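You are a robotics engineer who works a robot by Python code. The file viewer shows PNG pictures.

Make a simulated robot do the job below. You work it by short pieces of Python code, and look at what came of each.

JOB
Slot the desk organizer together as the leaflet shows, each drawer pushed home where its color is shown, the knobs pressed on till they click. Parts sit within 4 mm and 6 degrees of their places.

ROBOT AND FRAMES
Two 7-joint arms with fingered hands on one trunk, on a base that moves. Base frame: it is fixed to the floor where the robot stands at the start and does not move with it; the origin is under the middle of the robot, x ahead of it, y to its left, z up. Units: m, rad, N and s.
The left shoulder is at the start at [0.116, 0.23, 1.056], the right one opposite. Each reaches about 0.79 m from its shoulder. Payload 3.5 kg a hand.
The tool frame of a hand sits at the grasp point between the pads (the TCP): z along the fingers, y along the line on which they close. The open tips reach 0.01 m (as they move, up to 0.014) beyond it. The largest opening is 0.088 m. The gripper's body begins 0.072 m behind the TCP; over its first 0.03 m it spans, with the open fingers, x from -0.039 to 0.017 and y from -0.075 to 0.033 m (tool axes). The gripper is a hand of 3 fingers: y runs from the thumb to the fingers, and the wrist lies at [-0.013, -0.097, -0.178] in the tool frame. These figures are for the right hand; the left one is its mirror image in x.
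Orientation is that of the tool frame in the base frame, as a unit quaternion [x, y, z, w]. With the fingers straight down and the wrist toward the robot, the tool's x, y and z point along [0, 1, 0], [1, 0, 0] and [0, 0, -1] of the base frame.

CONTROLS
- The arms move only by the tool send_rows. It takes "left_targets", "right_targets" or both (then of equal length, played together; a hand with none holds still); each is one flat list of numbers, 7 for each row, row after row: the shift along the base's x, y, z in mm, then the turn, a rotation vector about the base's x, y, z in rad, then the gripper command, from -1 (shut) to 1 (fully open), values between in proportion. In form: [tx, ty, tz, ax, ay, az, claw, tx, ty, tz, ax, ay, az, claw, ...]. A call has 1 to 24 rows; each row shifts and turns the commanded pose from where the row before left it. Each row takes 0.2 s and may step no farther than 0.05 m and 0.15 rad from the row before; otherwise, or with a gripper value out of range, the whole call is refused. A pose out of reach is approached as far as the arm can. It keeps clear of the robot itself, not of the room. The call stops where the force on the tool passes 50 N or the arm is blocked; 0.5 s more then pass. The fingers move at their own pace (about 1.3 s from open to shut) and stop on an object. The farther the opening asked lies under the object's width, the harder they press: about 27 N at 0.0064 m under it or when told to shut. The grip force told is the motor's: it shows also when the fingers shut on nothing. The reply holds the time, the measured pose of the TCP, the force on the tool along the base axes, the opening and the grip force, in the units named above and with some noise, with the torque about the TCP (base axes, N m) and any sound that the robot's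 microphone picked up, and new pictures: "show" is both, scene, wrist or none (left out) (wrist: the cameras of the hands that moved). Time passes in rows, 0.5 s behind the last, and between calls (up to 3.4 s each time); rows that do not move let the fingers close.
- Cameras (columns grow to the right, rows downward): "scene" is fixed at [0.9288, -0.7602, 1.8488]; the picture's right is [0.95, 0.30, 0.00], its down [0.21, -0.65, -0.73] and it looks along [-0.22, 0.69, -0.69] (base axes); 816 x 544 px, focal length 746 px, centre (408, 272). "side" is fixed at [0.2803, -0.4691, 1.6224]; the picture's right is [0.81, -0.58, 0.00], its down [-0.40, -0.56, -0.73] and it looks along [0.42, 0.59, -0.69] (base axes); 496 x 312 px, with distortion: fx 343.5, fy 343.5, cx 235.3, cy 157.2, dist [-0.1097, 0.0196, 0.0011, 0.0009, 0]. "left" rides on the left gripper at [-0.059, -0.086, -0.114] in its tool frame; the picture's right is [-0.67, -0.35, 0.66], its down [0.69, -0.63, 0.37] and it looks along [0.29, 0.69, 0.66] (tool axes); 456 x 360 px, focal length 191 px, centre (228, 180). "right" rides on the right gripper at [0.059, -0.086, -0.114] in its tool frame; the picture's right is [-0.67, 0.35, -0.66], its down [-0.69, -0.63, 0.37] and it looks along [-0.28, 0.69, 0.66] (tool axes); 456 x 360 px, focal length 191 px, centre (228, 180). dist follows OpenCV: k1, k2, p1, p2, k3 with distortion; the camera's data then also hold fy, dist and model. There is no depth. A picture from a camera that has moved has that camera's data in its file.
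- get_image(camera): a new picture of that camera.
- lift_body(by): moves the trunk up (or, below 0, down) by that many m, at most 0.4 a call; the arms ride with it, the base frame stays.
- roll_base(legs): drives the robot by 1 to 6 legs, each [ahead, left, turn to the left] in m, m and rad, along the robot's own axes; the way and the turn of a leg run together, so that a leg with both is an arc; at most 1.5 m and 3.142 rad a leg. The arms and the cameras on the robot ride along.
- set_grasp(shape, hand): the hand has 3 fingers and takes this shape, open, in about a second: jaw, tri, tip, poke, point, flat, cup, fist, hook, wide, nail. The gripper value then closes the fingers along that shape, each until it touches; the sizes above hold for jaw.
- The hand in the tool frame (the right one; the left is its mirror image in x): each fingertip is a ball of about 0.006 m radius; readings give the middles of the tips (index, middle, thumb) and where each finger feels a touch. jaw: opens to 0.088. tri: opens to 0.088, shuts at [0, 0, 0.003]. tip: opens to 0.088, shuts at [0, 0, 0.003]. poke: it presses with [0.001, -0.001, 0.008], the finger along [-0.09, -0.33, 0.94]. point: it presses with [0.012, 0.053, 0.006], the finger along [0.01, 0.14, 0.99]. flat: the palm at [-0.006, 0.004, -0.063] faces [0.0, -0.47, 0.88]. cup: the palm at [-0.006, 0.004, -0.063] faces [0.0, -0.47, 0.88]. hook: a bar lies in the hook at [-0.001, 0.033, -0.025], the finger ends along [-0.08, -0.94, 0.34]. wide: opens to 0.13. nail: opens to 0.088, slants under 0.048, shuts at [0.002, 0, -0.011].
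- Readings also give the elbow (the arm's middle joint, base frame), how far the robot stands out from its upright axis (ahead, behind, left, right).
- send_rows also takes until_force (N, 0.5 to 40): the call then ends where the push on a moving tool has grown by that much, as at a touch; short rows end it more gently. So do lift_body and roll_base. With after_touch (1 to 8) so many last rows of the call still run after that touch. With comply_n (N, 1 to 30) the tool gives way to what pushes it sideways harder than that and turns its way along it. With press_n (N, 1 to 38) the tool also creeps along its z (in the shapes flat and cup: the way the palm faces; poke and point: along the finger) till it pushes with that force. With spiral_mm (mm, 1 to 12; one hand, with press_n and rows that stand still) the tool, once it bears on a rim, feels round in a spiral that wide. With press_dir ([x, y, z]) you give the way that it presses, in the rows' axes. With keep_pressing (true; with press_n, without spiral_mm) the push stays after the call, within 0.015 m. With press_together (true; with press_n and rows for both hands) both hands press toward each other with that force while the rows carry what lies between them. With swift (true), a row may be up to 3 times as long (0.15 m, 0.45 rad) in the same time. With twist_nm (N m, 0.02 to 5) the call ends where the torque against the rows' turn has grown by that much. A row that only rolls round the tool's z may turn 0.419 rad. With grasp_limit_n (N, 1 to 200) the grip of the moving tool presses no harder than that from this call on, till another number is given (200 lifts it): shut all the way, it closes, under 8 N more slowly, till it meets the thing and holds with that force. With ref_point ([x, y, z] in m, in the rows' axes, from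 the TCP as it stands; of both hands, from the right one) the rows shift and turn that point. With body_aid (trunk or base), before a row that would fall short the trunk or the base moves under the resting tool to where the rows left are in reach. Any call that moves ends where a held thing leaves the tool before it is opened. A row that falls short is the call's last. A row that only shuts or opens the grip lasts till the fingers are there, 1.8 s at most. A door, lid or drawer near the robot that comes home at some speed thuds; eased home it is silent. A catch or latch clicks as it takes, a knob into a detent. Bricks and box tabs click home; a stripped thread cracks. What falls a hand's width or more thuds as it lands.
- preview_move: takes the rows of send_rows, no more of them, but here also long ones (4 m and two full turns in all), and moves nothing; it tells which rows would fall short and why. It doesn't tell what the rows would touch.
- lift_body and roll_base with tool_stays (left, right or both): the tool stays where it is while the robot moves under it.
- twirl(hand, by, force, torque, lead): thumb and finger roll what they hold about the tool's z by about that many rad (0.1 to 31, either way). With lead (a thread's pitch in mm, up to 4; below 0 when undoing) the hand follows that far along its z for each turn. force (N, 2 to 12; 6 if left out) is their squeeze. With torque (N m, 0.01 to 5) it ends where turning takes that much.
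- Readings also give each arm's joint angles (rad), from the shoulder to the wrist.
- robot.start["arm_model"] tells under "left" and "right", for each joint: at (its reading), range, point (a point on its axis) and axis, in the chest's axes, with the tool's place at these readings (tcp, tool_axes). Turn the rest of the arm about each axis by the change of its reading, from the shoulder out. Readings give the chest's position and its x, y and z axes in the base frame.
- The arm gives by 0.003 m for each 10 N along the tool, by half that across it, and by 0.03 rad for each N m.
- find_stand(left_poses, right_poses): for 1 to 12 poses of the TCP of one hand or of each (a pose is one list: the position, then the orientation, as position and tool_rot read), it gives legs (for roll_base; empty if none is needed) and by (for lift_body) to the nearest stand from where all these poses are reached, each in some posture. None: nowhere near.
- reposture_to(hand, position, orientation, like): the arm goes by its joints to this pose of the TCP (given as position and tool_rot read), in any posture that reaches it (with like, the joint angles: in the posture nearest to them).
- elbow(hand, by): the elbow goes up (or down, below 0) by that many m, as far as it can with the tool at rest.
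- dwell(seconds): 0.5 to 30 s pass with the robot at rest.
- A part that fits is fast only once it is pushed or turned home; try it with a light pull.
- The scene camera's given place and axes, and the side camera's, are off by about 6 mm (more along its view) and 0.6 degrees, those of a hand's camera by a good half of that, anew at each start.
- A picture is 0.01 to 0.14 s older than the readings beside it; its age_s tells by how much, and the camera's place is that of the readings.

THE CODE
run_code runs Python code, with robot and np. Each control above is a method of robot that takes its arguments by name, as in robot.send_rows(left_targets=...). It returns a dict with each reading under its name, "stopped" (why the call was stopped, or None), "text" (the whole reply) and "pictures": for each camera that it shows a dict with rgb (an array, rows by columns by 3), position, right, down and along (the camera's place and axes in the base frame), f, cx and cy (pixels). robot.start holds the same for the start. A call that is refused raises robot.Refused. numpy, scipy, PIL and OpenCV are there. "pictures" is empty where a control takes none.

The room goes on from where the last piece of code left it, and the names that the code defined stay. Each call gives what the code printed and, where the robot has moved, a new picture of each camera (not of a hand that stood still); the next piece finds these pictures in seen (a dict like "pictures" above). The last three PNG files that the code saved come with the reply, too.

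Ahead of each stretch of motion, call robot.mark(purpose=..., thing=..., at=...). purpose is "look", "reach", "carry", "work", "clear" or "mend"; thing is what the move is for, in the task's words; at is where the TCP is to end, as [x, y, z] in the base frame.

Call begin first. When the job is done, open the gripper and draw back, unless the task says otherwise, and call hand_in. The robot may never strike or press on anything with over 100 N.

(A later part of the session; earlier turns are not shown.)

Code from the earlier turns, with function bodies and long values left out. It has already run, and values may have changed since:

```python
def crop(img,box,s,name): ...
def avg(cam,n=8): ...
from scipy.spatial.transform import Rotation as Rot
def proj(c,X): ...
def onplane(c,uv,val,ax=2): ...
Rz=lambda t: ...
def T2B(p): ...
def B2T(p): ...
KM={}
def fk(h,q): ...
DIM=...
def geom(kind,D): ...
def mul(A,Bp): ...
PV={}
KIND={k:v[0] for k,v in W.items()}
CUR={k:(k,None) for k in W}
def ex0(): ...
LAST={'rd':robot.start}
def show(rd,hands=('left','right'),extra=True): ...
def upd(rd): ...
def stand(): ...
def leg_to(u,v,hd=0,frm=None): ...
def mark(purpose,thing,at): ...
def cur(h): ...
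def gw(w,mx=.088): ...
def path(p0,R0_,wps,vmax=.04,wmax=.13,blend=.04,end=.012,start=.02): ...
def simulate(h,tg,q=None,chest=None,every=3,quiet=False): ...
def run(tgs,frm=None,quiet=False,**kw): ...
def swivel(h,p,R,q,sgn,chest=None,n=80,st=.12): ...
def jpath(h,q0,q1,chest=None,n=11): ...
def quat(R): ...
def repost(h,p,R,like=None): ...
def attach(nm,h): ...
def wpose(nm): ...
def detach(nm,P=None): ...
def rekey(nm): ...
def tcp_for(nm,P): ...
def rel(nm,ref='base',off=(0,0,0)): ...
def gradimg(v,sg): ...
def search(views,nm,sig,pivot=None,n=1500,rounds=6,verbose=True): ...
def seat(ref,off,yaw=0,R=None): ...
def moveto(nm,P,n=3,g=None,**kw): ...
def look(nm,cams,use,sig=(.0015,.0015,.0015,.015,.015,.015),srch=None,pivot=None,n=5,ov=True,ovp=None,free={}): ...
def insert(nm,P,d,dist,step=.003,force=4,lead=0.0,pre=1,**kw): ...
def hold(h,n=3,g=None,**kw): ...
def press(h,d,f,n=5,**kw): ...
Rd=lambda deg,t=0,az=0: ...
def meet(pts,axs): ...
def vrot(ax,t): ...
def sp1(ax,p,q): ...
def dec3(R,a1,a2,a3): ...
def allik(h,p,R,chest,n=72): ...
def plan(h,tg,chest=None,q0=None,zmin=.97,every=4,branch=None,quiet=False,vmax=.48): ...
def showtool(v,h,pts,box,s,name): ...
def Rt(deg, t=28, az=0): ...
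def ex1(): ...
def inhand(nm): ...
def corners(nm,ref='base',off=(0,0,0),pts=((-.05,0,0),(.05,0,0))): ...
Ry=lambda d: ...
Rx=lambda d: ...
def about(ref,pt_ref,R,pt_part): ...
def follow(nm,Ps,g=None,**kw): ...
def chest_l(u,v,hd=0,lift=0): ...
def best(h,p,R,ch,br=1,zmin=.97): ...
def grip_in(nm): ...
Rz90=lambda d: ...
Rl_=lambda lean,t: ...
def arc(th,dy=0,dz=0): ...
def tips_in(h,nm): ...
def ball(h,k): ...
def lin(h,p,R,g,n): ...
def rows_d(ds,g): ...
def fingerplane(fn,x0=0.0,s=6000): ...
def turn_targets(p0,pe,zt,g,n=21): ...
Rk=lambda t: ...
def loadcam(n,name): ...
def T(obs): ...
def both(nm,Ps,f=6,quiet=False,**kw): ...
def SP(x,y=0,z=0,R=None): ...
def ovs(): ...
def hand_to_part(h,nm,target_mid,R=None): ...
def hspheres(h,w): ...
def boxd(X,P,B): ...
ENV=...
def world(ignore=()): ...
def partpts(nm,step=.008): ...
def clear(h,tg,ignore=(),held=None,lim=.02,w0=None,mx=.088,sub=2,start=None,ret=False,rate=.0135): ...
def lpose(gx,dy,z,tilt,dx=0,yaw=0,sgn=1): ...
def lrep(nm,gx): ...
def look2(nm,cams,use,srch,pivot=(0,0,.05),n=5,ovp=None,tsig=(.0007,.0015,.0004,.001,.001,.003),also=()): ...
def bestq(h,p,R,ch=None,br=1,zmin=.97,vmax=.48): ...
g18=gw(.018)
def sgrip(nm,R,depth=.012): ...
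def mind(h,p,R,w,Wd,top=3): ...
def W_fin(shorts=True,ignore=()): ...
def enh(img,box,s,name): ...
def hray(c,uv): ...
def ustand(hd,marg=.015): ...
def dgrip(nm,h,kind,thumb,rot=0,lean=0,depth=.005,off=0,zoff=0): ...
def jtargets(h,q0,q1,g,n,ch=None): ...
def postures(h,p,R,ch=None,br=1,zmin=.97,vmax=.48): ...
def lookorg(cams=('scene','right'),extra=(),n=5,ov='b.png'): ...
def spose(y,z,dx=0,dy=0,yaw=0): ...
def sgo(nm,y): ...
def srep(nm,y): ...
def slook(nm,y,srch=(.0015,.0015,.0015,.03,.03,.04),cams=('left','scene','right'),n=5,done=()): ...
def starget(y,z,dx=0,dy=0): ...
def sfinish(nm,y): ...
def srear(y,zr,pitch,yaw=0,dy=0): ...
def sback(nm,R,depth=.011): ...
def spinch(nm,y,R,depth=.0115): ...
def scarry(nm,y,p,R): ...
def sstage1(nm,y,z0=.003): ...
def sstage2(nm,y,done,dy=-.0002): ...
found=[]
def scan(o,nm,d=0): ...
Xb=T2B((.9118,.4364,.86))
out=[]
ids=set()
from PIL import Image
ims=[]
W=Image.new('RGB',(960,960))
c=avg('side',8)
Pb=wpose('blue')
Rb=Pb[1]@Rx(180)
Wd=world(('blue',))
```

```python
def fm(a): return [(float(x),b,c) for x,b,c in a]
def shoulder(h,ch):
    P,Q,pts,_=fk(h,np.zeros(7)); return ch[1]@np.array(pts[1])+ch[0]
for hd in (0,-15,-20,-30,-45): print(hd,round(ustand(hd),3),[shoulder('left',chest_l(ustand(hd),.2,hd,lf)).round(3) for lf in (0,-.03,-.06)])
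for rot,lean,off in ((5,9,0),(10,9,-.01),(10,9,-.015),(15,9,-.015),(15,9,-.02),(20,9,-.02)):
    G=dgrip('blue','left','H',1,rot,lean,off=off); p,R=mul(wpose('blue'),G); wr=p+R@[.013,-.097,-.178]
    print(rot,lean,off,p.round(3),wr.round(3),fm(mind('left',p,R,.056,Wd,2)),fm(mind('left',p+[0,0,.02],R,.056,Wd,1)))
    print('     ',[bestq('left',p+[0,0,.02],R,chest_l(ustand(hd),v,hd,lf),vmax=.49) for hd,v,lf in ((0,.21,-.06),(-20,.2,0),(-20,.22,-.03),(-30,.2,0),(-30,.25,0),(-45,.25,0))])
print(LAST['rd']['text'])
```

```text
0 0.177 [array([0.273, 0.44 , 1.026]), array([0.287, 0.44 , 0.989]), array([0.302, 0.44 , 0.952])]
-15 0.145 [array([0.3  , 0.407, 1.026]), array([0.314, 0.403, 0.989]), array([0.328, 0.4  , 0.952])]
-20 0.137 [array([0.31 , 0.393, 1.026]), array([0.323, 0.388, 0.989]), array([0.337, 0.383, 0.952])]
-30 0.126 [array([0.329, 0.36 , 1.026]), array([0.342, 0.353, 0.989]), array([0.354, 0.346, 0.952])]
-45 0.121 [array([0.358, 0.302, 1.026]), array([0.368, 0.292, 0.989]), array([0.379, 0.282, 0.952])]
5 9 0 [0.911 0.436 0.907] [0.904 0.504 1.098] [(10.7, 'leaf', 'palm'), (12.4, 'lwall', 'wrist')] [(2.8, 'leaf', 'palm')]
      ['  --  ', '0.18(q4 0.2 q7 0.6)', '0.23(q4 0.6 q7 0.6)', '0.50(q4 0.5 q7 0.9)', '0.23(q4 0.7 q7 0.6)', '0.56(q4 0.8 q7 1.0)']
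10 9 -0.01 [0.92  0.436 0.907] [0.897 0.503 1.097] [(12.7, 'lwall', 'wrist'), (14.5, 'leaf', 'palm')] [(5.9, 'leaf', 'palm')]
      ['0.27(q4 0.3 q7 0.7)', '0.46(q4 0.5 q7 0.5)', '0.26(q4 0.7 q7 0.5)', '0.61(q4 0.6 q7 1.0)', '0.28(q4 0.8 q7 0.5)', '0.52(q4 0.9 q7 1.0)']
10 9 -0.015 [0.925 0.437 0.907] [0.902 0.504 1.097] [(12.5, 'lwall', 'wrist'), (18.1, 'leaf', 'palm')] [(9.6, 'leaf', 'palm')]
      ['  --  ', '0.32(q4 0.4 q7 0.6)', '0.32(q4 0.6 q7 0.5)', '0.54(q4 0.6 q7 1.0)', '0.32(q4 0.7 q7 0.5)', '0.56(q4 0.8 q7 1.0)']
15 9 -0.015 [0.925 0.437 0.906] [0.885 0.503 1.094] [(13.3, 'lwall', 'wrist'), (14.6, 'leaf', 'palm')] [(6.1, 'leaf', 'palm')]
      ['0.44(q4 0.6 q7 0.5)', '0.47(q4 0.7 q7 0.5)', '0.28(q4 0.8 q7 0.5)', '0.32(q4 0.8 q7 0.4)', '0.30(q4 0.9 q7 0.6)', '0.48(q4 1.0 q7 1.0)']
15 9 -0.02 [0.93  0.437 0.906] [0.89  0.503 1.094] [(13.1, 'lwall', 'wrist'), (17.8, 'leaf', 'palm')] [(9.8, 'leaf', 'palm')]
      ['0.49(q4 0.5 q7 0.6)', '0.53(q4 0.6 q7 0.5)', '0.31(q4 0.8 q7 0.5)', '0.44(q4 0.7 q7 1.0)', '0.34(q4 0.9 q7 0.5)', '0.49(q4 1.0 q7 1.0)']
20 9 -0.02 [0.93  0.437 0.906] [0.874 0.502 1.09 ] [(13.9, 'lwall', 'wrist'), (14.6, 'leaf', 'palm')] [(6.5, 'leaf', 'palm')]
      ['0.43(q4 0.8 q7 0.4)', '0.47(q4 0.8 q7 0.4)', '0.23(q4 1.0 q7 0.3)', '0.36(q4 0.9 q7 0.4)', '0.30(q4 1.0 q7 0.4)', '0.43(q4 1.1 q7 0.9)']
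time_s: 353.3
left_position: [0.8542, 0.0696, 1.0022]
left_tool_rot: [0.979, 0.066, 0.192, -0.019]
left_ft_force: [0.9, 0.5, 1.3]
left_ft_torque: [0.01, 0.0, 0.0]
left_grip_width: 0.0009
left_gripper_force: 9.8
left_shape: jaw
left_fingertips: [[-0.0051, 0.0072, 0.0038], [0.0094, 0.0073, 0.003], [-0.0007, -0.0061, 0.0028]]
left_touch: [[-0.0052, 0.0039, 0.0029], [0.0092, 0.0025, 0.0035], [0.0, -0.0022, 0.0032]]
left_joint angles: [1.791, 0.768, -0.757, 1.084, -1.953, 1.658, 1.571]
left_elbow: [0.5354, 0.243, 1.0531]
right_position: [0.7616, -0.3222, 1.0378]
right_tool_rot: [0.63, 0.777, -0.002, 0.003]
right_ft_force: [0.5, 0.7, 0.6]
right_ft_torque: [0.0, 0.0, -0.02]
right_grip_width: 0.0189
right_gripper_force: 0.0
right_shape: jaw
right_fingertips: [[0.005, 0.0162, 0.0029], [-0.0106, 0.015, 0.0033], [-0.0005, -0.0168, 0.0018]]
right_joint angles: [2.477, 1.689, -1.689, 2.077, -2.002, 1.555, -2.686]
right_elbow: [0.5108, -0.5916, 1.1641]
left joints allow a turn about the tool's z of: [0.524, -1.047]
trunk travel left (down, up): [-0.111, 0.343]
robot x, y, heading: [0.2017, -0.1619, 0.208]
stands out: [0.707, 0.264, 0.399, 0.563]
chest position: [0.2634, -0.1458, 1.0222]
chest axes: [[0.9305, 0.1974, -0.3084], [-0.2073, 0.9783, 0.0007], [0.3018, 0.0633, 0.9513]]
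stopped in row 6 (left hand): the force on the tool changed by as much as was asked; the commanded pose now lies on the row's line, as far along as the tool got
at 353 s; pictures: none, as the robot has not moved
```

```python
wD,wH,wW=DIM['wD'],DIM['wH'],DIM['wW']
print(geom('drawer',DIM)[1].round(4).tolist() if KIND['blue']=='drawer' else KIND['blue'])
for k in ('base','shelf','up1','up2','up3','back','top'): print(k,wpose(k)[0].round(4),Rot.from_matrix(wpose(k)[1]).as_euler('xyz',degrees=True).round(2))
def dpose_(v,ur,zr,th,yaw=0):
    R=Rz(np.radians(yaw))@Ry(th); return (np.array([ur,v,zr])-R@np.array([wD,0,-wH/2]),R)
Wd=world(('blue',))
for rot,lean,off,dep in ((10,9,-.012,.006),(0,6,0,.006),(10,-10,0,.006)):
    G=dgrip('blue','left','H',1,rot,lean,depth=dep,off=off); print(rot,lean,off)
    for ur,zr,th in ((.785,.846,9),(.80,.843,9),(.812,.8422,8.5),(.82,.842,7.5),(.826,.842,6),(.833,.842,4.5),(.84,.842,4),(.846,.842,3.5)):
        P=dpose_(-.151,ur,zr,th); p,R=mul(P,G); ztop=zr+wH/np.cos(np.radians(th))+max(ur-.803,0)*np.tan(np.radians(th))
        print('  ',ur,th,'ceil %.1f'%((.889-ztop)*1e3),fm(mind('left',p,R,.043,Wd,3)),'| open',fm(mind('left',p,R,.056,Wd,2)))
```

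```text
[[[0.0, -0.0473, -0.0221], [0.0982, 0.0473, 0.0221]]]
base [ 0.8533 -0.2034  0.8414] [ 0.   0.  -0.1]
shelf [ 0.853  -0.2036  0.8947] [ 0.   0.  -0.1]
up1 [ 0.8531 -0.3085  0.829 ] [ 0.07  0.   -0.33]
up2 [ 0.8531 -0.2036  0.829 ] [ 0.22  0.   -0.39]
up3 [ 0.8534 -0.0983  0.829 ] [ 0.21  0.   -0.19]
back [ 0.9089 -0.2035  0.829 ] [ 0.   0.  -0.1]
top [ 0.8515 -0.203   0.9553] [ 0.02 -0.06 -0.76]
10 9 -0.012
   0.785 9 ceil -1.7 [(11.8, 'rails', 'idx'), (22.1, 'table', 'idx'), (51.8, 'holdB', 'idx')] | open [(8.2, 'rails', 'idx'), (18.5, 'table', 'idx')]
   0.8 9 ceil 1.3 [(8.8, 'rails', 'idx'), (19.1, 'table', 'idx'), (37.7, 'holdB', 'idx')] | open [(5.2, 'rails', 'idx'), (15.5, 'table', 'idx')]
   0.812 8.5 ceil 0.8 [(6.9, 'rails', 'idx'), (17.2, 'table', 'idx'), (28.0, 'holdB', 'idx')] | open [(3.3, 'rails', 'idx'), (13.6, 'table', 'idx')]
   0.82 7.5 ceil 0.2 [(5.2, 'rails', 'mid'), (14.9, 'table', 'idx'), (22.0, 'holdB', 'idx')] | open [(1.7, 'rails', 'mid'), (11.4, 'table', 'idx')]
   0.826 6 ceil 0.2 [(4.6, 'rails', 'mid'), (11.8, 'table', 'idx'), (16.6, 'holdB', 'idx')] | open [(1.7, 'rails', 'mid'), (8.2, 'table', 'idx')]
   0.833 4.5 ceil 0.4 [(3.7, 'rails', 'mid'), (8.7, 'table', 'idx'), (10.4, 'holdB', 'idx')] | open [(1.6, 'rails', 'mid'), (5.1, 'table', 'idx')]
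   0.84 4 ceil 0.2 [(4.8, 'rails', 'mid'), (5.5, 'holdB', 'idx'), (7.6, 'table', 'idx')] | open [(0.9, 'holdB', 'idx'), (3.4, 'rails', 'mid')]
   0.846 3.5 ceil 0.1 [(1.5, 'holdB', 'idx'), (5.5, 'rails', 'mid'), (6.6, 'table', 'idx')] | open [(-3.3, 'holdB', 'idx'), (3.0, 'table', 'idx')]
0 6 0
   0.785 9 ceil -1.7 [(13.9, 'rails', 'idx'), (24.2, 'table', 'idx'), (53.9, 'holdB', 'mid')] | open [(10.3, 'rails', 'idx'), (20.6, 'table', 'idx')]
   0.8 9 ceil 1.3 [(10.9, 'rails', 'idx'), (21.2, 'table', 'idx'), (39.8, 'holdB', 'mid')] | open [(7.3, 'rails', 'idx'), (17.6, 'table', 'idx')]
   0.812 8.5 ceil 0.8 [(9.0, 'rails', 'idx'), (19.3, 'table', 'idx'), (29.8, 'holdB', 'mid')] | open [(5.4, 'rails', 'idx'), (15.7, 'table', 'idx')]
   0.82 7.5 ceil 0.2 [(6.7, 'rails', 'idx'), (16.9, 'table', 'idx'), (23.4, 'holdB', 'mid')] | open [(3.2, 'rails', 'idx'), (13.4, 'table', 'idx')]
   0.826 6 ceil 0.2 [(5.7, 'rails', 'idx'), (13.7, 'table', 'idx'), (18.3, 'holdB', 'mid')] | open [(2.8, 'rails', 'idx'), (10.1, 'table', 'idx')]
   0.833 4.5 ceil 0.4 [(5.4, 'rails', 'idx'), (10.5, 'table', 'idx'), (12.4, 'holdB', 'mid')] | open [(3.2, 'rails', 'idx'), (6.9, 'table', 'idx')]
   0.84 4 ceil 0.2 [(6.8, 'rails', 'idx'), (7.8, 'holdB', 'mid'), (9.4, 'table', 'idx')] | open [(2.9, 'holdB', 'mid'), (5.0, 'rails', 'idx')]
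   0.846 3.5 ceil 0.1 [(3.6, 'holdB', 'mid'), (7.6, 'rails', 'idx'), (8.3, 'table', 'idx')] | open [(-1.0, 'holdB', 'mid'), (4.8, 'table', 'idx')]
10 -10 0
   0.785 9 ceil -1.7 [(24.5, 'rails', 'idx'), (34.8, 'table', 'idx'), (60.3, 'holdB', 'idx')] | open [(19.6, 'rails', 'idx'), (29.9, 'table', 'idx')]
   0.8 9 ceil 1.3 [(21.5, 'rails', 'idx'), (31.8, 'table', 'idx'), (46.0, 'holdB', 'idx')] | open [(16.6, 'rails', 'idx'), (26.9, 'table', 'idx')]
   0.812 8.5 ceil 0.8 [(19.8, 'rails', 'idx'), (30.1, 'table', 'idx'), (35.6, 'holdB', 'idx')] | open [(15.1, 'rails', 'idx'), (25.1, 'table', 'idx')]
   0.82 7.5 ceil 0.2 [(17.6, 'rails', 'idx'), (27.9, 'table', 'idx'), (28.7, 'holdB', 'idx')] | open [(13.6, 'rails', 'idx'), (22.9, 'table', 'idx')]
   0.826 6 ceil 0.2 [(14.1, 'rails', 'idx'), (23.1, 'holdB', 'idx'), (24.4, 'table', 'idx')] | open [(10.7, 'rails', 'idx'), (19.9, 'holdB', 'idx')]
   0.833 4.5 ceil 0.4 [(11.3, 'rails', 'mid'), (17.3, 'holdB', 'idx'), (21.0, 'table', 'idx')] | open [(7.7, 'rails', 'mid'), (13.2, 'holdB', 'idx')]
   0.84 4 ceil 0.2 [(12.7, 'rails', 'mid'), (14.3, 'holdB', 'idx'), (19.9, 'table', 'idx')] | open [(9.0, 'holdB', 'idx'), (9.3, 'rails', 'mid')]
   0.846 3.5 ceil 0.1 [(11.6, 'holdB', 'mid'), (15.4, 'rails', 'mid'), (18.7, 'table', 'idx')] | open [(6.3, 'holdB', 'mid'), (12.4, 'rails', 'mid')]
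at 353 s; pictures: none, as the robot has not moved
```

```python
Wd=world(())
GB=dgrip('blue','left','H',1,12,9,depth=.0085,off=-.013); pD,RD=mul(wpose('blue'),GB); print(pD.round(4),(pD+RD@[.013,-.097,-.178]).round(3))
def blue_in(pD,RD):
    L=lambda a: Rx(a)@RD
    return [(np.array([.76,.44,.965]),L(14),gw(.03)),(np.array([.83,.474,.95]),L(14),gw(.03)),(np.array([.895,.472,.944]),L(13),gw(.04)),(pD+[.003,.012,.032],L(5),gw(.058)),(pD+[.002,.002,.018],L(1),gw(.058)),(pD,RD,gw(.058))]
wps=blue_in(pD,RD)
for w_,W in zip(wps,(.03,.03,.04,.058,.058,.058)): print(w_[0].round(3),fm(mind('left',w_[0],w_[1],W,Wd,3)))
for hd,v0,lf in ((-30,.2,0),(-30,.22,0),(-38,.22,0),(-45,.22,0),(-45,.25,0)):
    ch=chest_l(ustand(hd),v0,hd,lf-.01); a=np.radians(hd)
    p0=np.array([ustand(hd),v0,0])+Rz(a)@np.array([.535,.26,1.04]); R0=Rz(a)@Ry(-20)@Rd(-90)
    Q,E,mg=postures('left',p0,R0,ch,vmax=1); qn=np.array(LAST['rd']['left_joint angles']); 
    tg=path(p0,R0,wps,vmax=.04,blend=.02,end=.008)
    # posture as the arm would come to it
    p,R=cur('left'); pre=path(p,R,[(p+[0,0,.035],R,g18),(np.array([.70,.06,1.04]),Ry(-20)@Rd(-90),g18)])
    r=simulate('left',pre,quiet=True)
    print(hd,v0,p0.round(3),type(r), (r if not isinstance(r,(list,tuple)) else r[-1]) )
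    break
```

```text
[0.9232 0.4365 0.903 ] [0.893 0.503 1.093]
[0.76  0.44  0.965] [(57.3, 'lwall', 'wrist'), (75.5, 'leaf', 'mid'), (98.7, 'blue', 'mid')]
[0.83  0.474 0.95 ] [(23.3, 'lwall', 'wrist'), (32.4, 'leaf', 'mid'), (32.8, 'blue', 'mid')]
[0.895 0.472 0.944] [(15.3, 'blue', 'idx'), (19.8, 'leaf', 'idx'), (21.8, 'lwall', 'wrist')]
[0.926 0.449 0.935] [(7.5, 'blue', 'idx'), (10.9, 'leaf', 'palm'), (17.7, 'lwall', 'wrist')]
[0.925 0.439 0.921] [(4.2, 'blue', 'idx'), (11.1, 'leaf', 'palm'), (14.2, 'lwall', 'wrist')]
[0.923 0.437 0.903] [(6.0, 'blue', 'mid'), (12.9, 'lwall', 'wrist'), (16.6, 'leaf', 'palm')]
-30 0.2 [0.719 0.158 1.04 ] <class 'numpy.ndarray'> [ 1.4137  1.3968 -0.4277  1.7093 -1.6894  1.7825  1.6777]
at 353 s; pictures: none, as the robot has not moved
```

```python
qpre=r
for hd,v0,lf in ((-30,.2,0),(-30,.22,0),(-38,.22,0),(-45,.22,0),(-45,.25,0),(-30,.2,-.03)):
    ch=chest_l(ustand(hd),v0,hd,lf-.01); a=np.radians(hd)
    P,Q,pts,_=fk('left',qpre); p0=ch[1]@P+ch[0]; R0=ch[1]@Q
    tg=path(p0,R0,wps,vmax=.04,blend=.02,end=.008)
    print('---',hd,v0,lf,p0.round(3)); simulate('left',tg,q=qpre,chest=ch,every=4)
```

```text
--- -30 0.2 0 [0.721 0.151 1.042]
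0 ok [0.723 0.17  1.037] q [ 1.37  1.45 -0.41  1.73 -1.68  1.78  1.69] el [0.61 0.49 1.06] wr [0.73 0.27 1.21]
4 ok [0.742 0.311 0.999] q [ 0.84  1.98 -0.27  1.78 -1.37  1.54  1.66] el [0.52 0.57 1.13] wr [0.72 0.37 1.19]
8 ok [0.776 0.447 0.962] q [ 0.75  2.24 -0.63  1.64 -1.2   1.35  1.54] el [0.48 0.56 1.18] wr [0.75 0.47 1.16]
12 ok [0.913 0.458 0.938] q [ 1.3   1.48 -0.49  0.77 -2.21  2.02  1.05] el [0.61 0.5  1.05] wr [0.88 0.5  1.14]
15 ok [0.923 0.437 0.903] q [ 1.2   1.4  -0.38  0.71 -2.1   1.92  1.07] el [0.61 0.49 1.03] wr [0.89 0.5  1.09]
--- -30 0.22 0 [0.721 0.171 1.042]
0 ok [0.723 0.19  1.037] q [ 1.37  1.45 -0.41  1.73 -1.68  1.78  1.69] el [0.61 0.51 1.06] wr [0.73 0.29 1.21]
4 ok [0.745 0.336 0.995] q [ 0.85  1.98 -0.29  1.78 -1.41  1.54  1.7 ] el [0.52 0.59 1.13] wr [0.72 0.39 1.19]
8 ok [0.803 0.461 0.956] q [ 0.67  2.08 -0.44  1.52 -1.38  1.47  1.56] el [0.51 0.59 1.15] wr [0.77 0.48 1.16]
12 ok [0.925 0.444 0.926] q [ 1.31  1.41 -0.46  0.73 -2.17  1.97  1.1 ] el [0.62 0.5  1.04] wr [0.89 0.5  1.12]
14 ok [0.923 0.437 0.903] q [ 1.19  1.39 -0.37  0.78 -2.09  1.9   1.15] el [0.61 0.51 1.02] wr [0.89 0.5  1.09]
--- -38 0.22 0 [0.703 0.089 1.042]
0 ok [0.707 0.108 1.038] q [ 1.36  1.45 -0.4   1.74 -1.67  1.78  1.69] el [0.64 0.44 1.06] wr [0.72 0.21 1.21]
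4 ok [0.73  0.257 1.005] q [ 0.74  2.27 -0.4   1.84 -0.94  1.28  1.54] el [0.51 0.52 1.2 ] wr [0.72 0.33 1.19]
8 ok [0.755 0.41  0.972] q [ 0.85  2.48 -0.89  1.8  -0.92  1.2   1.47] el [0.46 0.53 1.22] wr [0.73 0.44 1.17]
12 ok [0.878 0.472 0.945] q [ 0.58  1.99 -0.45  1.1  -1.4   1.59  1.27] el [0.56 0.53 1.13] wr [0.85 0.49 1.14]
16 ok [0.923 0.437 0.903] q [ 0.83  1.59 -0.22  0.8  -1.85  1.83  1.13] el [0.61 0.5  1.03] wr [0.89 0.5  1.09]
--- -45 0.22 0 [0.682 0.019 1.042]
0 ok [0.686 0.038 1.039] q [ 1.36  1.46 -0.39  1.74 -1.67  1.77  1.7 ] el [0.67 0.38 1.06] wr [0.72 0.14 1.21]
4 ok [0.713 0.185 1.012] q [ 0.94  2.26 -0.54  1.9  -0.96  1.3   1.56] el [0.54 0.49 1.19] wr [0.71 0.26 1.2 ]
8 FAIL [0.741 0.337 0.984] q [ 1.13  2.52 -1.04  1.9  -1.    1.29  1.46] el [0.47 0.52 1.21] wr [0.72 0.38 1.18]
9 FAIL [0.748 0.375 0.977] q [ 1.24  2.52 -1.16  1.86 -1.12  1.34  1.49] el [0.46 0.53 1.19] wr [0.72 0.41 1.17]
10 FAIL [0.755 0.413 0.97 ] q [ 1.33  2.52 -1.26  1.82 -1.23  1.39  1.5 ] el [0.46 0.54 1.18] wr [0.73 0.44 1.17]
12 ok [0.805 0.462 0.955] q [ 1.3   2.41 -1.34  1.56 -1.24  1.41  1.36] el [0.49 0.53 1.17] wr [0.77 0.48 1.16]
16 ok [0.925 0.444 0.926] q [ 1.28  1.92 -1.29  0.78 -1.18  1.64  1.02] el [0.61 0.47 1.1 ] wr [0.89 0.5  1.12]
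18 ok [0.923 0.437 0.903] q [ 1.22  1.92 -1.35  0.82 -0.99  1.54  1.02] el [0.61 0.48 1.1 ] wr [0.89 0.5  1.09]
--- -45 0.25 0 [0.682 0.049 1.042]
0 ok [0.686 0.068 1.038] q [ 1.36  1.46 -0.39  1.75 -1.67  1.77  1.7 ] el [0.67 0.41 1.06] wr [0.72 0.17 1.21]
4 ok [0.716 0.217 1.009] q [ 0.93  2.26 -0.53  1.9  -0.98  1.29  1.6 ] el [0.54 0.52 1.19] wr [0.71 0.29 1.2 ]
8 FAIL [0.746 0.371 0.979] q [ 1.09  2.52 -1.02  1.9  -1.01  1.26  1.53] el [0.47 0.54 1.21] wr [0.72 0.41 1.18]
9 FAIL [0.754 0.409 0.971] q [ 1.17  2.52 -1.13  1.86 -1.12  1.29  1.56] el [0.47 0.55 1.2 ] wr [0.73 0.44 1.17]
12 ok [0.839 0.473 0.949] q [ 1.11  2.3  -1.2   1.43 -1.16  1.38  1.36] el [0.53 0.54 1.17] wr [0.81 0.49 1.15]
16 ok [0.924 0.437 0.911] q [ 1.06  1.93 -1.1   0.9  -1.07  1.5   1.14] el [0.61 0.51 1.1 ] wr [0.89 0.5  1.1 ]
17 ok [0.923 0.437 0.903] q [ 1.04  1.93 -1.12  0.92 -1.02  1.47  1.14] el [0.61 0.51 1.1 ] wr [0.89 0.5  1.09]
--- -30 0.2 -0.03 [0.734 0.144 0.983]
0 ok [0.736 0.163 0.982] q [ 1.38  1.45 -0.41  1.73 -1.68  1.79  1.69] el [0.63 0.48 1.01] wr [0.75 0.26 1.16]
4 ok [0.748 0.308 0.973] q [ 0.9   2.05 -0.3   1.77 -1.31  1.55  1.64] el [0.52 0.56 1.11] wr [0.73 0.37 1.17]
8 ok [0.777 0.448 0.961] q [ 0.9   2.3  -0.67  1.62 -1.21  1.47  1.48] el [0.47 0.56 1.16] wr [0.75 0.47 1.16]
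12 ok [0.913 0.458 0.938] q [ 1.38  1.52 -0.42  0.79 -2.33  2.16  0.99] el [0.62 0.49 1.02] wr [0.88 0.5  1.14]
15 ok [0.923 0.437 0.903] q [ 1.24  1.46 -0.27  0.77 -2.21  2.05  1.05] el [0.62 0.49 1.  ] wr [0.89 0.5  1.09]
at 353 s; pictures: none, as the robot has not moved
```

```python
for hd,v0,lf in ((-30,.2,0),(-20,.18,0),(0,.18,-.06),(-15,.17,-.04)):
    ch=chest_l(ustand(hd),v0,hd,lf-.01); print('---',hd,v0,lf)
    for p,R,g in wps[:3]+wps[-1:]:
        Q,E,Wp=allik('left',p,R,ch); lim=KM['left']['lim']
        if not len(Q): print(p,'none'); continue
        mg=np.minimum(Q-lim[:,0],lim[:,1]-Q).min(1); ok=(mg>.1)&(Q[:,1]>0)&(Q[:,2]<1)&(Q[:,5]>0)
        Eo=E[ok]; Qo=Q[ok]; o=np.argsort(Eo[:,2])
        print(p.round(2),[tuple(Eo[j][1:].round(2).tolist()) for j in o[::max(1,len(o)//8)]])
```

```text
--- -30 0.2 0
[0.76 0.44 0.96] [(0.58, 0.99), (0.6, 1.02), (0.61, 1.05), (0.61, 1.07), (0.61, 1.1), (0.6, 1.14), (0.59, 1.17), (0.57, 1.2), (0.55, 1.23), (0.53, 1.26)]
[0.83 0.47 0.95] [(0.56, 0.99), (0.57, 1.02), (0.58, 1.04), (0.58, 1.07), (0.58, 1.1), (0.58, 1.11), (0.57, 1.14), (0.56, 1.17), (0.55, 1.19), (0.53, 1.21), (0.5, 1.23), (0.48, 1.25)]
[0.9  0.47 0.94] [(0.47, 0.99), (0.52, 1.04), (0.53, 1.06), (0.53, 1.09), (0.53, 1.12), (0.52, 1.14), (0.51, 1.16), (0.49, 1.18), (0.46, 1.19)]
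[0.92 0.44 0.9 ] [(0.43, 0.98), (0.4, 0.99), (0.49, 1.02), (0.5, 1.04), (0.51, 1.07), (0.5, 1.1), (0.48, 1.12), (0.47, 1.14), (0.44, 1.15)]
--- -20 0.18 0
[0.76 0.44 0.96] [(0.59, 0.99), (0.6, 1.02), (0.61, 1.06), (0.61, 1.09), (0.61, 1.12), (0.6, 1.16), (0.59, 1.19), (0.57, 1.22), (0.54, 1.25)]
[0.83 0.47 0.95] [(0.56, 1.0), (0.57, 1.02), (0.58, 1.05), (0.58, 1.07), (0.58, 1.1), (0.58, 1.13), (0.57, 1.15), (0.56, 1.17), (0.55, 1.19), (0.53, 1.21), (0.51, 1.23)]
[0.9  0.47 0.94] [(0.44, 1.0), (0.51, 1.03), (0.52, 1.05), (0.53, 1.08), (0.52, 1.1), (0.52, 1.13), (0.51, 1.15), (0.5, 1.16)]
[0.92 0.44 0.9 ] [(0.43, 1.01), (0.42, 1.01), (0.47, 1.02), (0.48, 1.03), (0.49, 1.04), (0.49, 1.05), (0.49, 1.07), (0.49, 1.08), (0.48, 1.1), (0.47, 1.11)]
--- 0 0.18 -0.06
[0.76 0.44 0.96] [(0.6, 0.98), (0.61, 0.99), (0.62, 1.0), (0.62, 1.02), (0.63, 1.03), (0.63, 1.05), (0.63, 1.06), (0.63, 1.08), (0.63, 1.09), (0.62, 1.11), (0.62, 1.12), (0.61, 1.13), (0.61, 1.15), (0.61, 1.15), (0.6, 1.16)]
[0.83 0.47 0.95] [(0.58, 0.98), (0.59, 1.0), (0.6, 1.02), (0.6, 1.05), (0.6, 1.07), (0.6, 1.1), (0.59, 1.12), (0.57, 1.14)]
[0.9  0.47 0.94] [(0.48, 0.98), (0.52, 1.01), (0.53, 1.02), (0.53, 1.03), (0.54, 1.05), (0.54, 1.06), (0.53, 1.07), (0.53, 1.09), (0.52, 1.1), (0.51, 1.11), (0.5, 1.12)]
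[0.92 0.44 0.9 ] [(0.46, 0.98), (0.44, 0.98), (0.49, 0.99), (0.5, 1.0), (0.51, 1.01), (0.51, 1.03), (0.5, 1.05), (0.49, 1.06)]
--- -15 0.17 -0.04
[0.76 0.44 0.96] [(0.58, 0.97), (0.6, 1.0), (0.61, 1.03), (0.61, 1.06), (0.61, 1.1), (0.6, 1.13), (0.58, 1.16), (0.56, 1.19), (0.54, 1.21)]
[0.83 0.47 0.95] [(0.56, 0.99), (0.57, 1.01), (0.58, 1.03), (0.58, 1.06), (0.58, 1.09), (0.57, 1.11), (0.57, 1.12), (0.56, 1.14), (0.55, 1.16), (0.53, 1.18)]
[0.9  0.47 0.94] [(0.47, 0.98), (0.51, 1.02), (0.52, 1.03), (0.52, 1.05), (0.53, 1.06), (0.52, 1.08), (0.52, 1.1), (0.51, 1.11), (0.51, 1.12), (0.5, 1.13)]
[0.92 0.44 0.9 ] [(0.44, 0.97), (0.42, 0.98), (0.4, 0.98), (0.48, 0.99), (0.49, 1.0), (0.5, 1.02), (0.5, 1.04), (0.5, 1.05), (0.49, 1.07), (0.48, 1.09)]
at 353 s; pictures: none, as the robot has not moved
```

```python
def rel2(p,R,s_from,s_to):
    a=np.radians(s_to[2]-s_from[2]); return np.array([s_to[0],s_to[1],0])+Rz(a)@(np.array(p)-[s_from[0],s_from[1],0]),Rz(a)@R
print(stand())
S0=(stand()[0],stand()[1],np.degrees(stand()[2]))
def elb(h,q,ch):
    P,Q,pts,_=fk(h,q); return [ch[1]@np.array(x)+ch[0] for x in (pts[3],pts[5])]
for hd,v0 in ((-30,.19),(-35,.19),(-40,.195)):
    SB=(ustand(hd),v0,hd); chB=chest_l(SB[0],SB[1],hd,-.01)
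    pB,RB,gB=wps[2]
    pp,Rp=rel2(pB,RB,SB,S0)
    p,R=cur('left')
    pre=[(p,R,g18)]*2+path(p,R,[(p+[0,0,.035],R,g18),(np.array([.76,-.01,1.05]),Ry(-20)@Rd(-90),gw(.03)),(np.array([.68,.2,1.0]),Rp,gw(.04)),(pp,Rp,gw(.04))],vmax=.045,blend=.025,start=.012,end=.016)
    print('---',SB,pp.round(3)); clear('left',pre)
    q=simulate('left',pre,every=5)
    print('elbow at B',[x.round(3) for x in elb('left',q,chB)])
    tg=path(pB,RB,wps[3:],vmax=.02,blend=.008,end=.006)
    simulate('left',tg,q=q,chest=chB,every=2)
```

```text
[ 0.1643 -0.1997  0.0021]
--- (np.float64(0.1260961894323342), 0.19, -30) [0.688 0.43  0.944]
left clear: s4 -0.2(idx@0), longA 8.7(idx@1), longB 19.0(mid@0)
0 ok [ 0.85  -0.106  1.002] q [ 1.79  0.76 -0.76  1.06 -1.95  1.66  1.56] el [0.58 0.12 1.05] wr [ 0.8  -0.01  1.17]
5 ok [ 0.794 -0.046  1.045] q [ 1.74  1.   -0.68  1.34 -1.9   1.77  1.67] el [0.54 0.19 1.06] wr [0.74 0.05 1.22]
10 ok [0.71  0.122 1.019] q [ 1.55  1.47 -0.65  1.67 -1.94  1.91  1.89] el [0.44 0.29 1.08] wr [0.66 0.16 1.21]
15 ok [0.684 0.312 0.973] q [ 1.33  1.74 -0.73  1.43 -1.88  1.83  1.62] el [0.37 0.32 1.09] wr [0.65 0.32 1.17]
19 ok [0.688 0.43  0.944] q [ 1.37  1.64 -0.83  0.92 -1.94  1.89  1.15] el [0.4  0.31 1.07] wr [0.65 0.43 1.14]
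elbow at B [array([0.588, 0.513, 1.076]), array([0.866, 0.49 , 1.145])]
0 ok [0.909 0.461 0.94 ] q [ 1.41  1.57 -0.83  0.79 -1.93  1.9   1.09] el [0.6  0.5  1.07] wr [0.88 0.5  1.14]
2 ok [0.925 0.441 0.924] q [ 1.42  1.47 -0.79  0.62 -1.88  1.88  1.02] el [0.61 0.48 1.06] wr [0.89 0.5  1.11]
4 ok [0.923 0.437 0.903] q [ 1.31  1.48 -0.73  0.68 -1.79  1.81  1.07] el [0.61 0.49 1.05] wr [0.89 0.5  1.09]
--- (np.float64(0.12267933939480269), 0.19, -35) [0.634 0.475 0.944]
left clear: s4 -0.2(idx@0), longA 8.7(idx@1), longB 19.0(mid@0)
0 ok [ 0.85  -0.106  1.002] q [ 1.79  0.76 -0.76  1.06 -1.95  1.66  1.56] el [0.58 0.12 1.05] wr [ 0.8  -0.01  1.17]
5 ok [ 0.79  -0.042  1.046] q [ 1.73  1.01 -0.68  1.36 -1.9   1.77  1.68] el [0.54 0.19 1.06] wr [0.74 0.06 1.22]
10 ok [0.71  0.121 1.019] q [ 1.55  1.47 -0.65  1.68 -1.96  1.91  1.95] el [0.44 0.29 1.08] wr [0.66 0.16 1.21]
15 ok [0.662 0.31  0.978] q [ 1.26  1.84 -0.7   1.53 -1.81  1.77  1.75] el [0.35 0.32 1.1 ] wr [0.62 0.31 1.18]
20 ok [0.634 0.475 0.944] q [ 1.2   1.78 -0.81  0.93 -1.76  1.82  1.13] el [0.36 0.32 1.09] wr [0.6  0.48 1.14]
elbow at B [array([0.584, 0.503, 1.089]), array([0.865, 0.49 , 1.145])]
0 ok [0.909 0.461 0.94 ] q [ 1.26  1.71 -0.81  0.8  -1.79  1.85  1.07] el [0.6  0.49 1.08] wr [0.88 0.5  1.14]
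2 ok [0.925 0.441 0.924] q [ 1.28  1.61 -0.78  0.63 -1.75  1.86  1.  ] el [0.61 0.47 1.06] wr [0.89 0.5  1.11]
4 ok [0.923 0.437 0.903] q [ 1.15  1.62 -0.72  0.69 -1.63  1.77  1.04] el [0.61 0.48 1.05] wr [0.89 0.5  1.09]
--- (np.float64(0.12081749295666472), 0.195, -40) [0.578 0.511 0.944]
left clear: s4 -0.2(idx@0), lwall 7.5(wrist@22), longA 8.7(idx@1), longB 19.0(mid@0)
0 ok [ 0.85  -0.106  1.002] q [ 1.79  0.76 -0.76  1.06 -1.95  1.66  1.56] el [0.58 0.12 1.05] wr [ 0.8  -0.01  1.17]
5 ok [ 0.791 -0.044  1.046] q [ 1.74  1.01 -0.68  1.35 -1.9   1.77  1.67] el [0.54 0.19 1.06] wr [0.74 0.05 1.22]
10 ok [0.716 0.106 1.022] q [ 1.56  1.43 -0.64  1.68 -1.97  1.89  1.99] el [0.45 0.29 1.07] wr [0.66 0.15 1.21]
15 ok [0.656 0.272 0.987] q [ 1.3   1.83 -0.68  1.66 -1.87  1.81  1.97] el [0.35 0.32 1.11] wr [0.62 0.27 1.19]
20 ok [0.591 0.471 0.951] q [ 1.08  2.01 -0.91  1.15 -1.45  1.62  1.3 ] el [0.31 0.32 1.13] wr [0.55 0.47 1.15]
22 ok [0.578 0.511 0.944] q [ 1.08  1.94 -0.92  0.94 -1.49  1.69  1.12] el [0.32 0.33 1.11] wr [0.54 0.51 1.14]
elbow at B [array([0.579, 0.491, 1.113]), array([0.865, 0.49 , 1.145])]
0 ok [0.909 0.461 0.94 ] q [ 1.11  1.86 -0.9   0.81 -1.52  1.75  1.05] el [0.59 0.48 1.1 ] wr [0.88 0.5  1.14]
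2 ok [0.925 0.441 0.924] q [ 1.14  1.75 -0.86  0.65 -1.5   1.79  0.98] el [0.61 0.46 1.08] wr [0.89 0.5  1.11]
4 ok [0.923 0.437 0.903] q [ 1.01  1.76 -0.84  0.71 -1.33  1.69  1.01] el [0.61 0.47 1.07] wr [0.89 0.5  1.09]
at 353 s; pictures: none, as the robot has not moved
```

```python
import cv2
print(leg_to(.02,.172,np.radians(-35)))
D=np.array([.02-S0[0],.172-S0[1],0]); th=np.radians(-35-S0[2]); print('twist',(Rz(-np.radians(S0[2])-th/2)@D)/np.sinc(th/2/np.pi),'plain',Rz(-np.radians(S0[2]))@D)
for cam,f in (('side','a.png'),('scene','b.png')):
    c=avg(cam,4); im=np.clip((np.array(c['rgb'],float)/255)**.6*255,0,255).astype('uint8').copy(); s=2 if cam=='side' else 1.3
    im=cv2.resize(im,None,fx=s,fy=s,interpolation=cv2.INTER_CUBIC)
    for t in np.linspace(0,2*np.pi,120):
        X=np.array([.02+.31*np.cos(t),.18+.31*np.sin(t),0]); uv=np.ravel(proj(c,T2B(X)))*s
        if np.all(np.abs(uv)<3000): cv2.circle(im,(int(uv[0]),int(uv[1])),2,(255,0,0),-1)
    Image.fromarray(im).save(f)
```

```text
[-0.25305274178203113, 0.316298633933858, -0.61298077702002]
twist [-0.2531  0.3163  0.    ] plain [-0.1436  0.372   0.    ]
at 353 s; pictures: a.png, b.png
```

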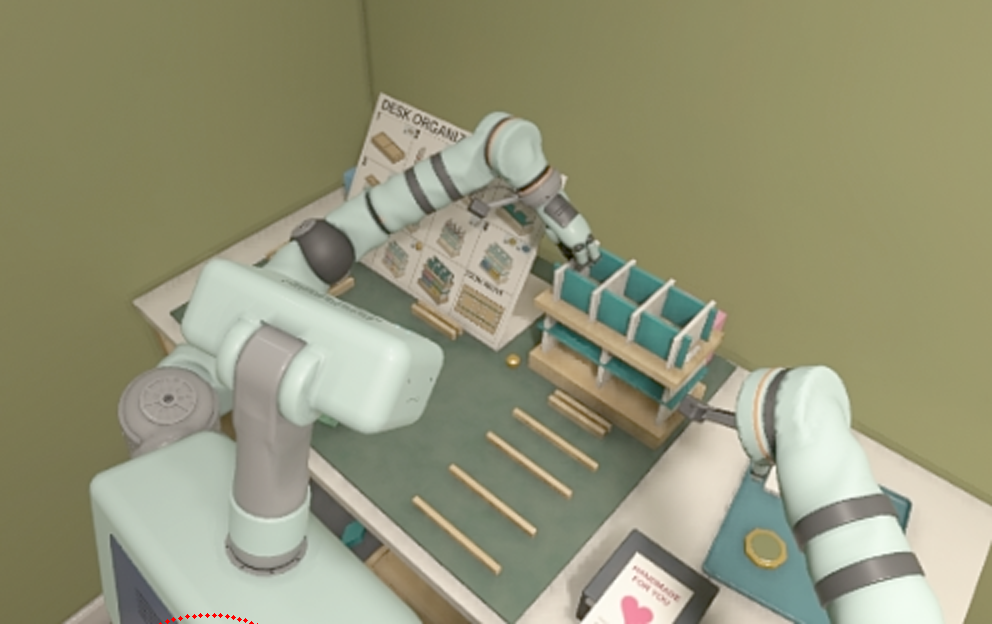

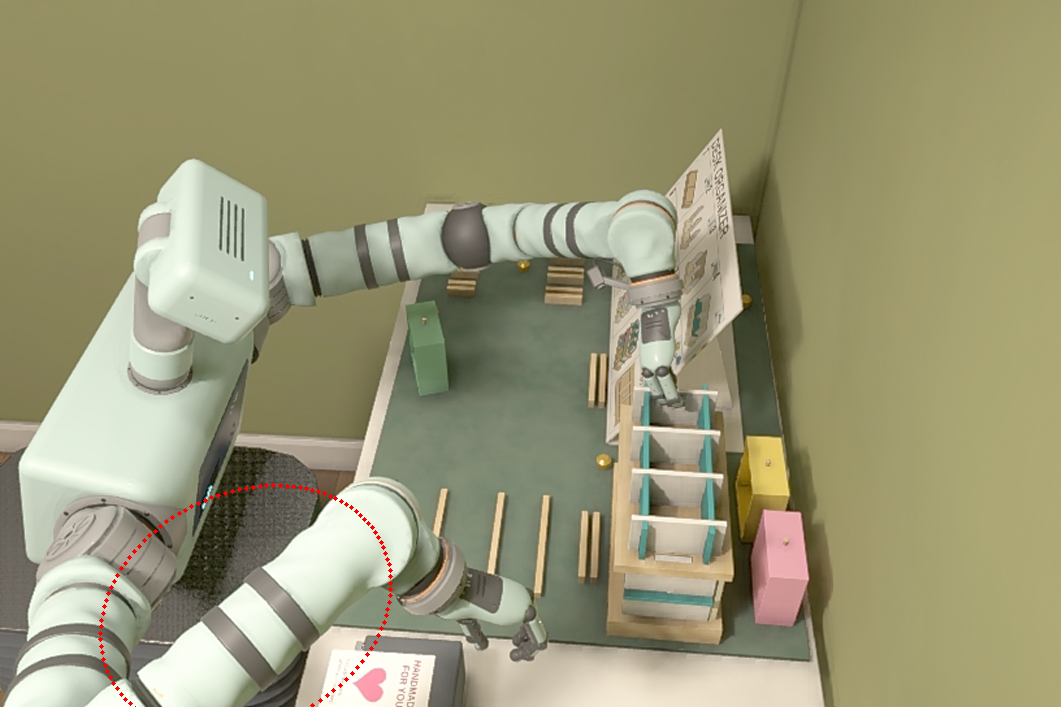

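```python
for z in (0,.2,.4,.5,.6,.7):
    print(z,[B2T(onplane(c,uv,z)).round(2).tolist() for uv in ((180,344),(243,375),(240,420),(5,352))])
crop(np.clip((np.array(c['rgb'],float)/255)**.5*255,0,255).astype('uint8'),(0,300,300,544),3.5,'a.png')
fl=[(nm,cc) for nm,cc in found if cc['rgb'].shape[0]==544]; print([nm for nm,_ in fl])
Image.fromarray(np.clip((np.array(robot.start['pictures']['scene']['rgb'],float)/255)**.6*255,0,255).astype('uint8')).save('b.png')
Image.fromarray(np.clip((np.array(robot.start['pictures']['side']['rgb'],float)/255)**.6*255,0,255).astype('uint8')).resize((992,624)).save('c.png')
```

```text
0 [[-0.15, 0.6, 0.0], [0.09, 0.49, 0.0], [0.12, 0.32, 0.0], [-0.71, 0.51, -0.0]]
0.2 [[-0.05, 0.43, 0.2], [0.16, 0.34, 0.2], [0.19, 0.19, 0.2], [-0.55, 0.35, 0.2]]
0.4 [[0.04, 0.27, 0.4], [0.23, 0.18, 0.4], [0.26, 0.05, 0.4], [-0.39, 0.2, 0.4]]
0.5 [[0.09, 0.18, 0.5], [0.27, 0.11, 0.5], [0.29, -0.02, 0.5], [-0.31, 0.12, 0.5]]
0.6 [[0.14, 0.1, 0.6], [0.3, 0.03, 0.6], [0.33, -0.08, 0.6], [-0.23, 0.04, 0.6]]
0.7 [[0.19, 0.02, 0.7], [0.34, -0.05, 0.7], [0.36, -0.15, 0.7], [-0.15, -0.04, 0.7]]
['seen.scene', 'v.cam', 'S', 'cs', 'cam', 'C0.S', 'CB.S', 'V0.scene.cam', 'V1[2].cam', 'VV[0].cam', 'VV[9].cam', 'V4[1].cam', 'Vs[1].cam', 'vs.cam', 'VC[0].cam']
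at 353 s; pictures: a.png, b.png, c.png
```

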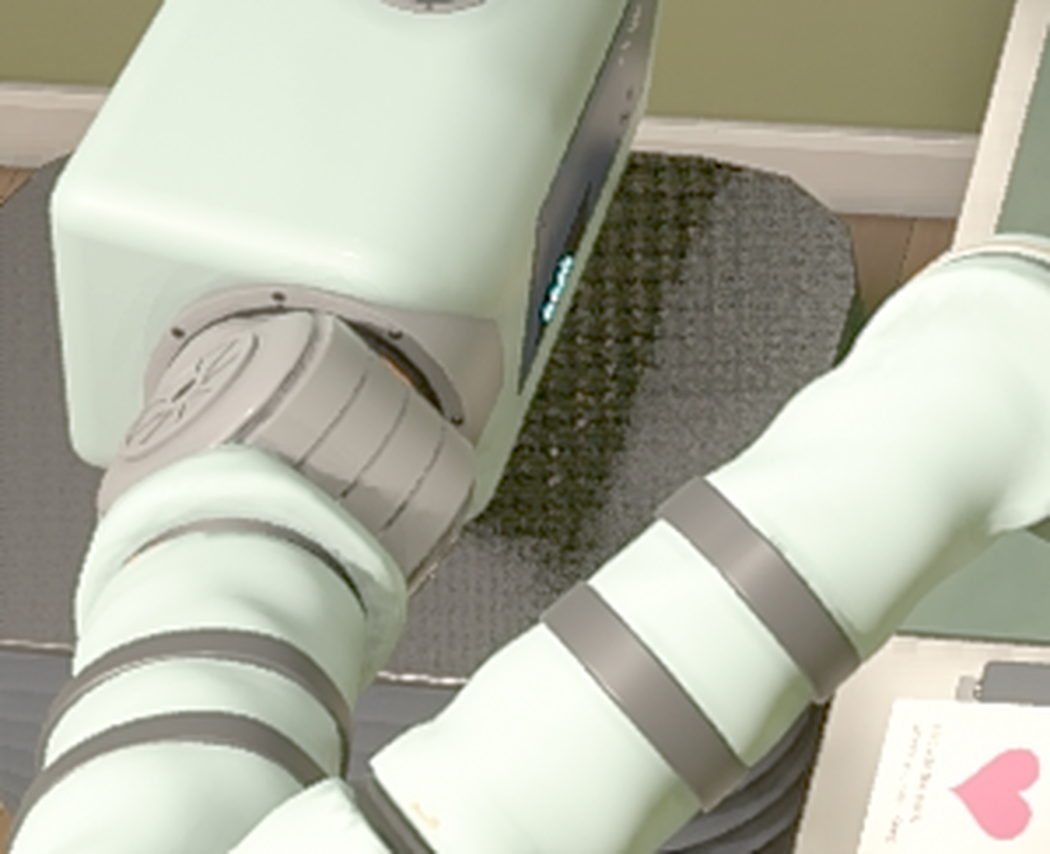

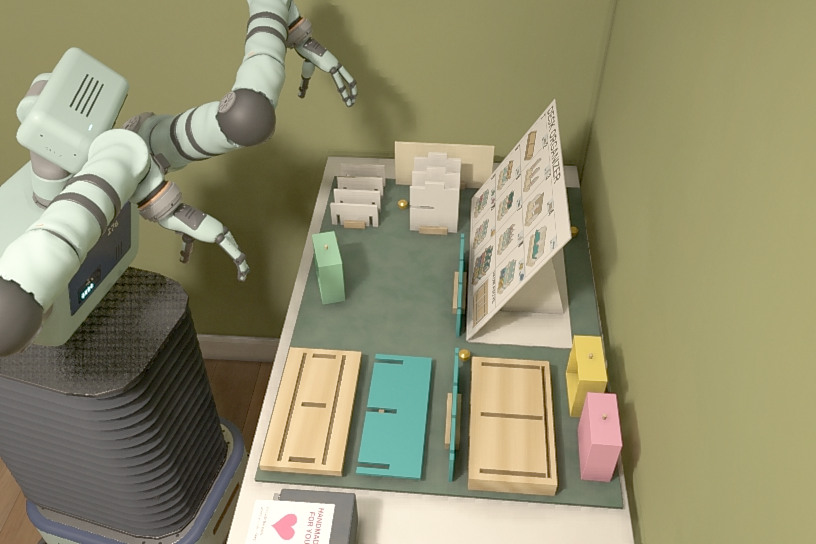

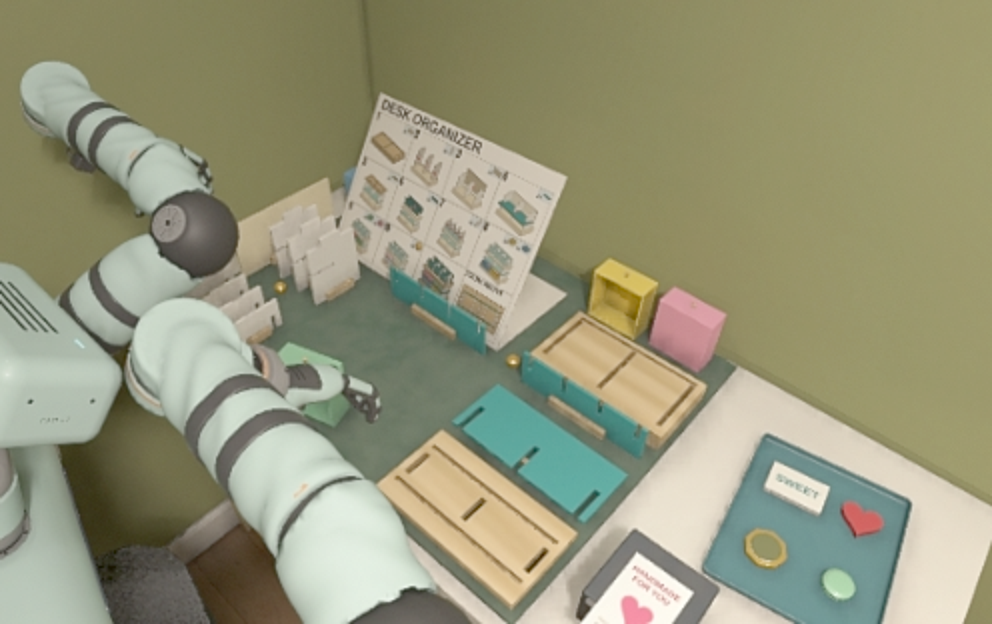

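```python
SB=(ustand(-35),.19,-35); chB=chest_l(SB[0],SB[1],-35,-.01)
pB,RB,gB=wps[2]; pp,Rp=rel2(pB,RB,SB,S0); p,R=cur('left')
pre=[(p,R,g18)]*2+path(p,R,[(p+[0,0,.035],R,g18),(np.array([.76,-.01,1.05]),Ry(-20)@Rd(-90),gw(.03)),(np.array([.68,.2,1.0]),Rp,gw(.04)),(pp,Rp,gw(.04))],vmax=.045,blend=.025,start=.012,end=.016)
mark('clear','short divider',pre[5][0]); m=run({'left':pre[:6]},quiet=True)
mark('reach','blue drawer',pD); m=run({'left':pre[6:]})
rd=upd(robot.roll_base(legs=[leg_to(.015,.175,np.radians(-35))])); print(rd['stopped']); show(rd,['left']); print(stand(),np.degrees(stand()[2]))
c=avg('left',5); crop(c['rgb'],(0,0,456,360),2.2,'a.png')
print(np.ravel(proj(c,T2B(wpose('blue')[0]))))
```

```text
left p [0.6329 0.4752 0.9447] y [ 0.603 -0.707 -0.37 ] z [-0.058  0.423 -0.904] F [-0.5  0.2  0.5] M [0.   0.   0.04] w 0.0398 gf 0.0
   q [ 1.19  1.8  -0.8   0.94 -1.75  1.81  1.15] el [0.351 0.328 1.09 ] tips [[-0.0045, 0.0263, 0.003], [0.0087, 0.0259, 0.0036], [-0.0005, -0.0272, 0.0013]]
  > left joints allow a turn about the tool's z of: [0.524, -1.047]
   err mm [-0.9 -0.   0.7] deg [-0.03 -0.07  0.31]
None
left p [0.7831 0.4511 0.9431] y [ 0.077 -0.927 -0.367] z [ 0.198  0.375 -0.906] F [ 0.1 -0.7  0.5] M [-0.06 -0.02  0.03] w 0.0398 gf 0.1
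   q [ 1.19  1.8  -0.8   0.95 -1.76  1.81  1.16] el [0.469 0.491 1.089] tips [[-0.0045, 0.0263, 0.003], [0.0087, 0.0259, 0.0036], [-0.0005, -0.0272, 0.0013]]
[ 0.0082  0.1804 -0.6159] -35.28758029318792
[186.1148 261.5012]
at 362 s; pictures: scene, right, left, side, a.png
```

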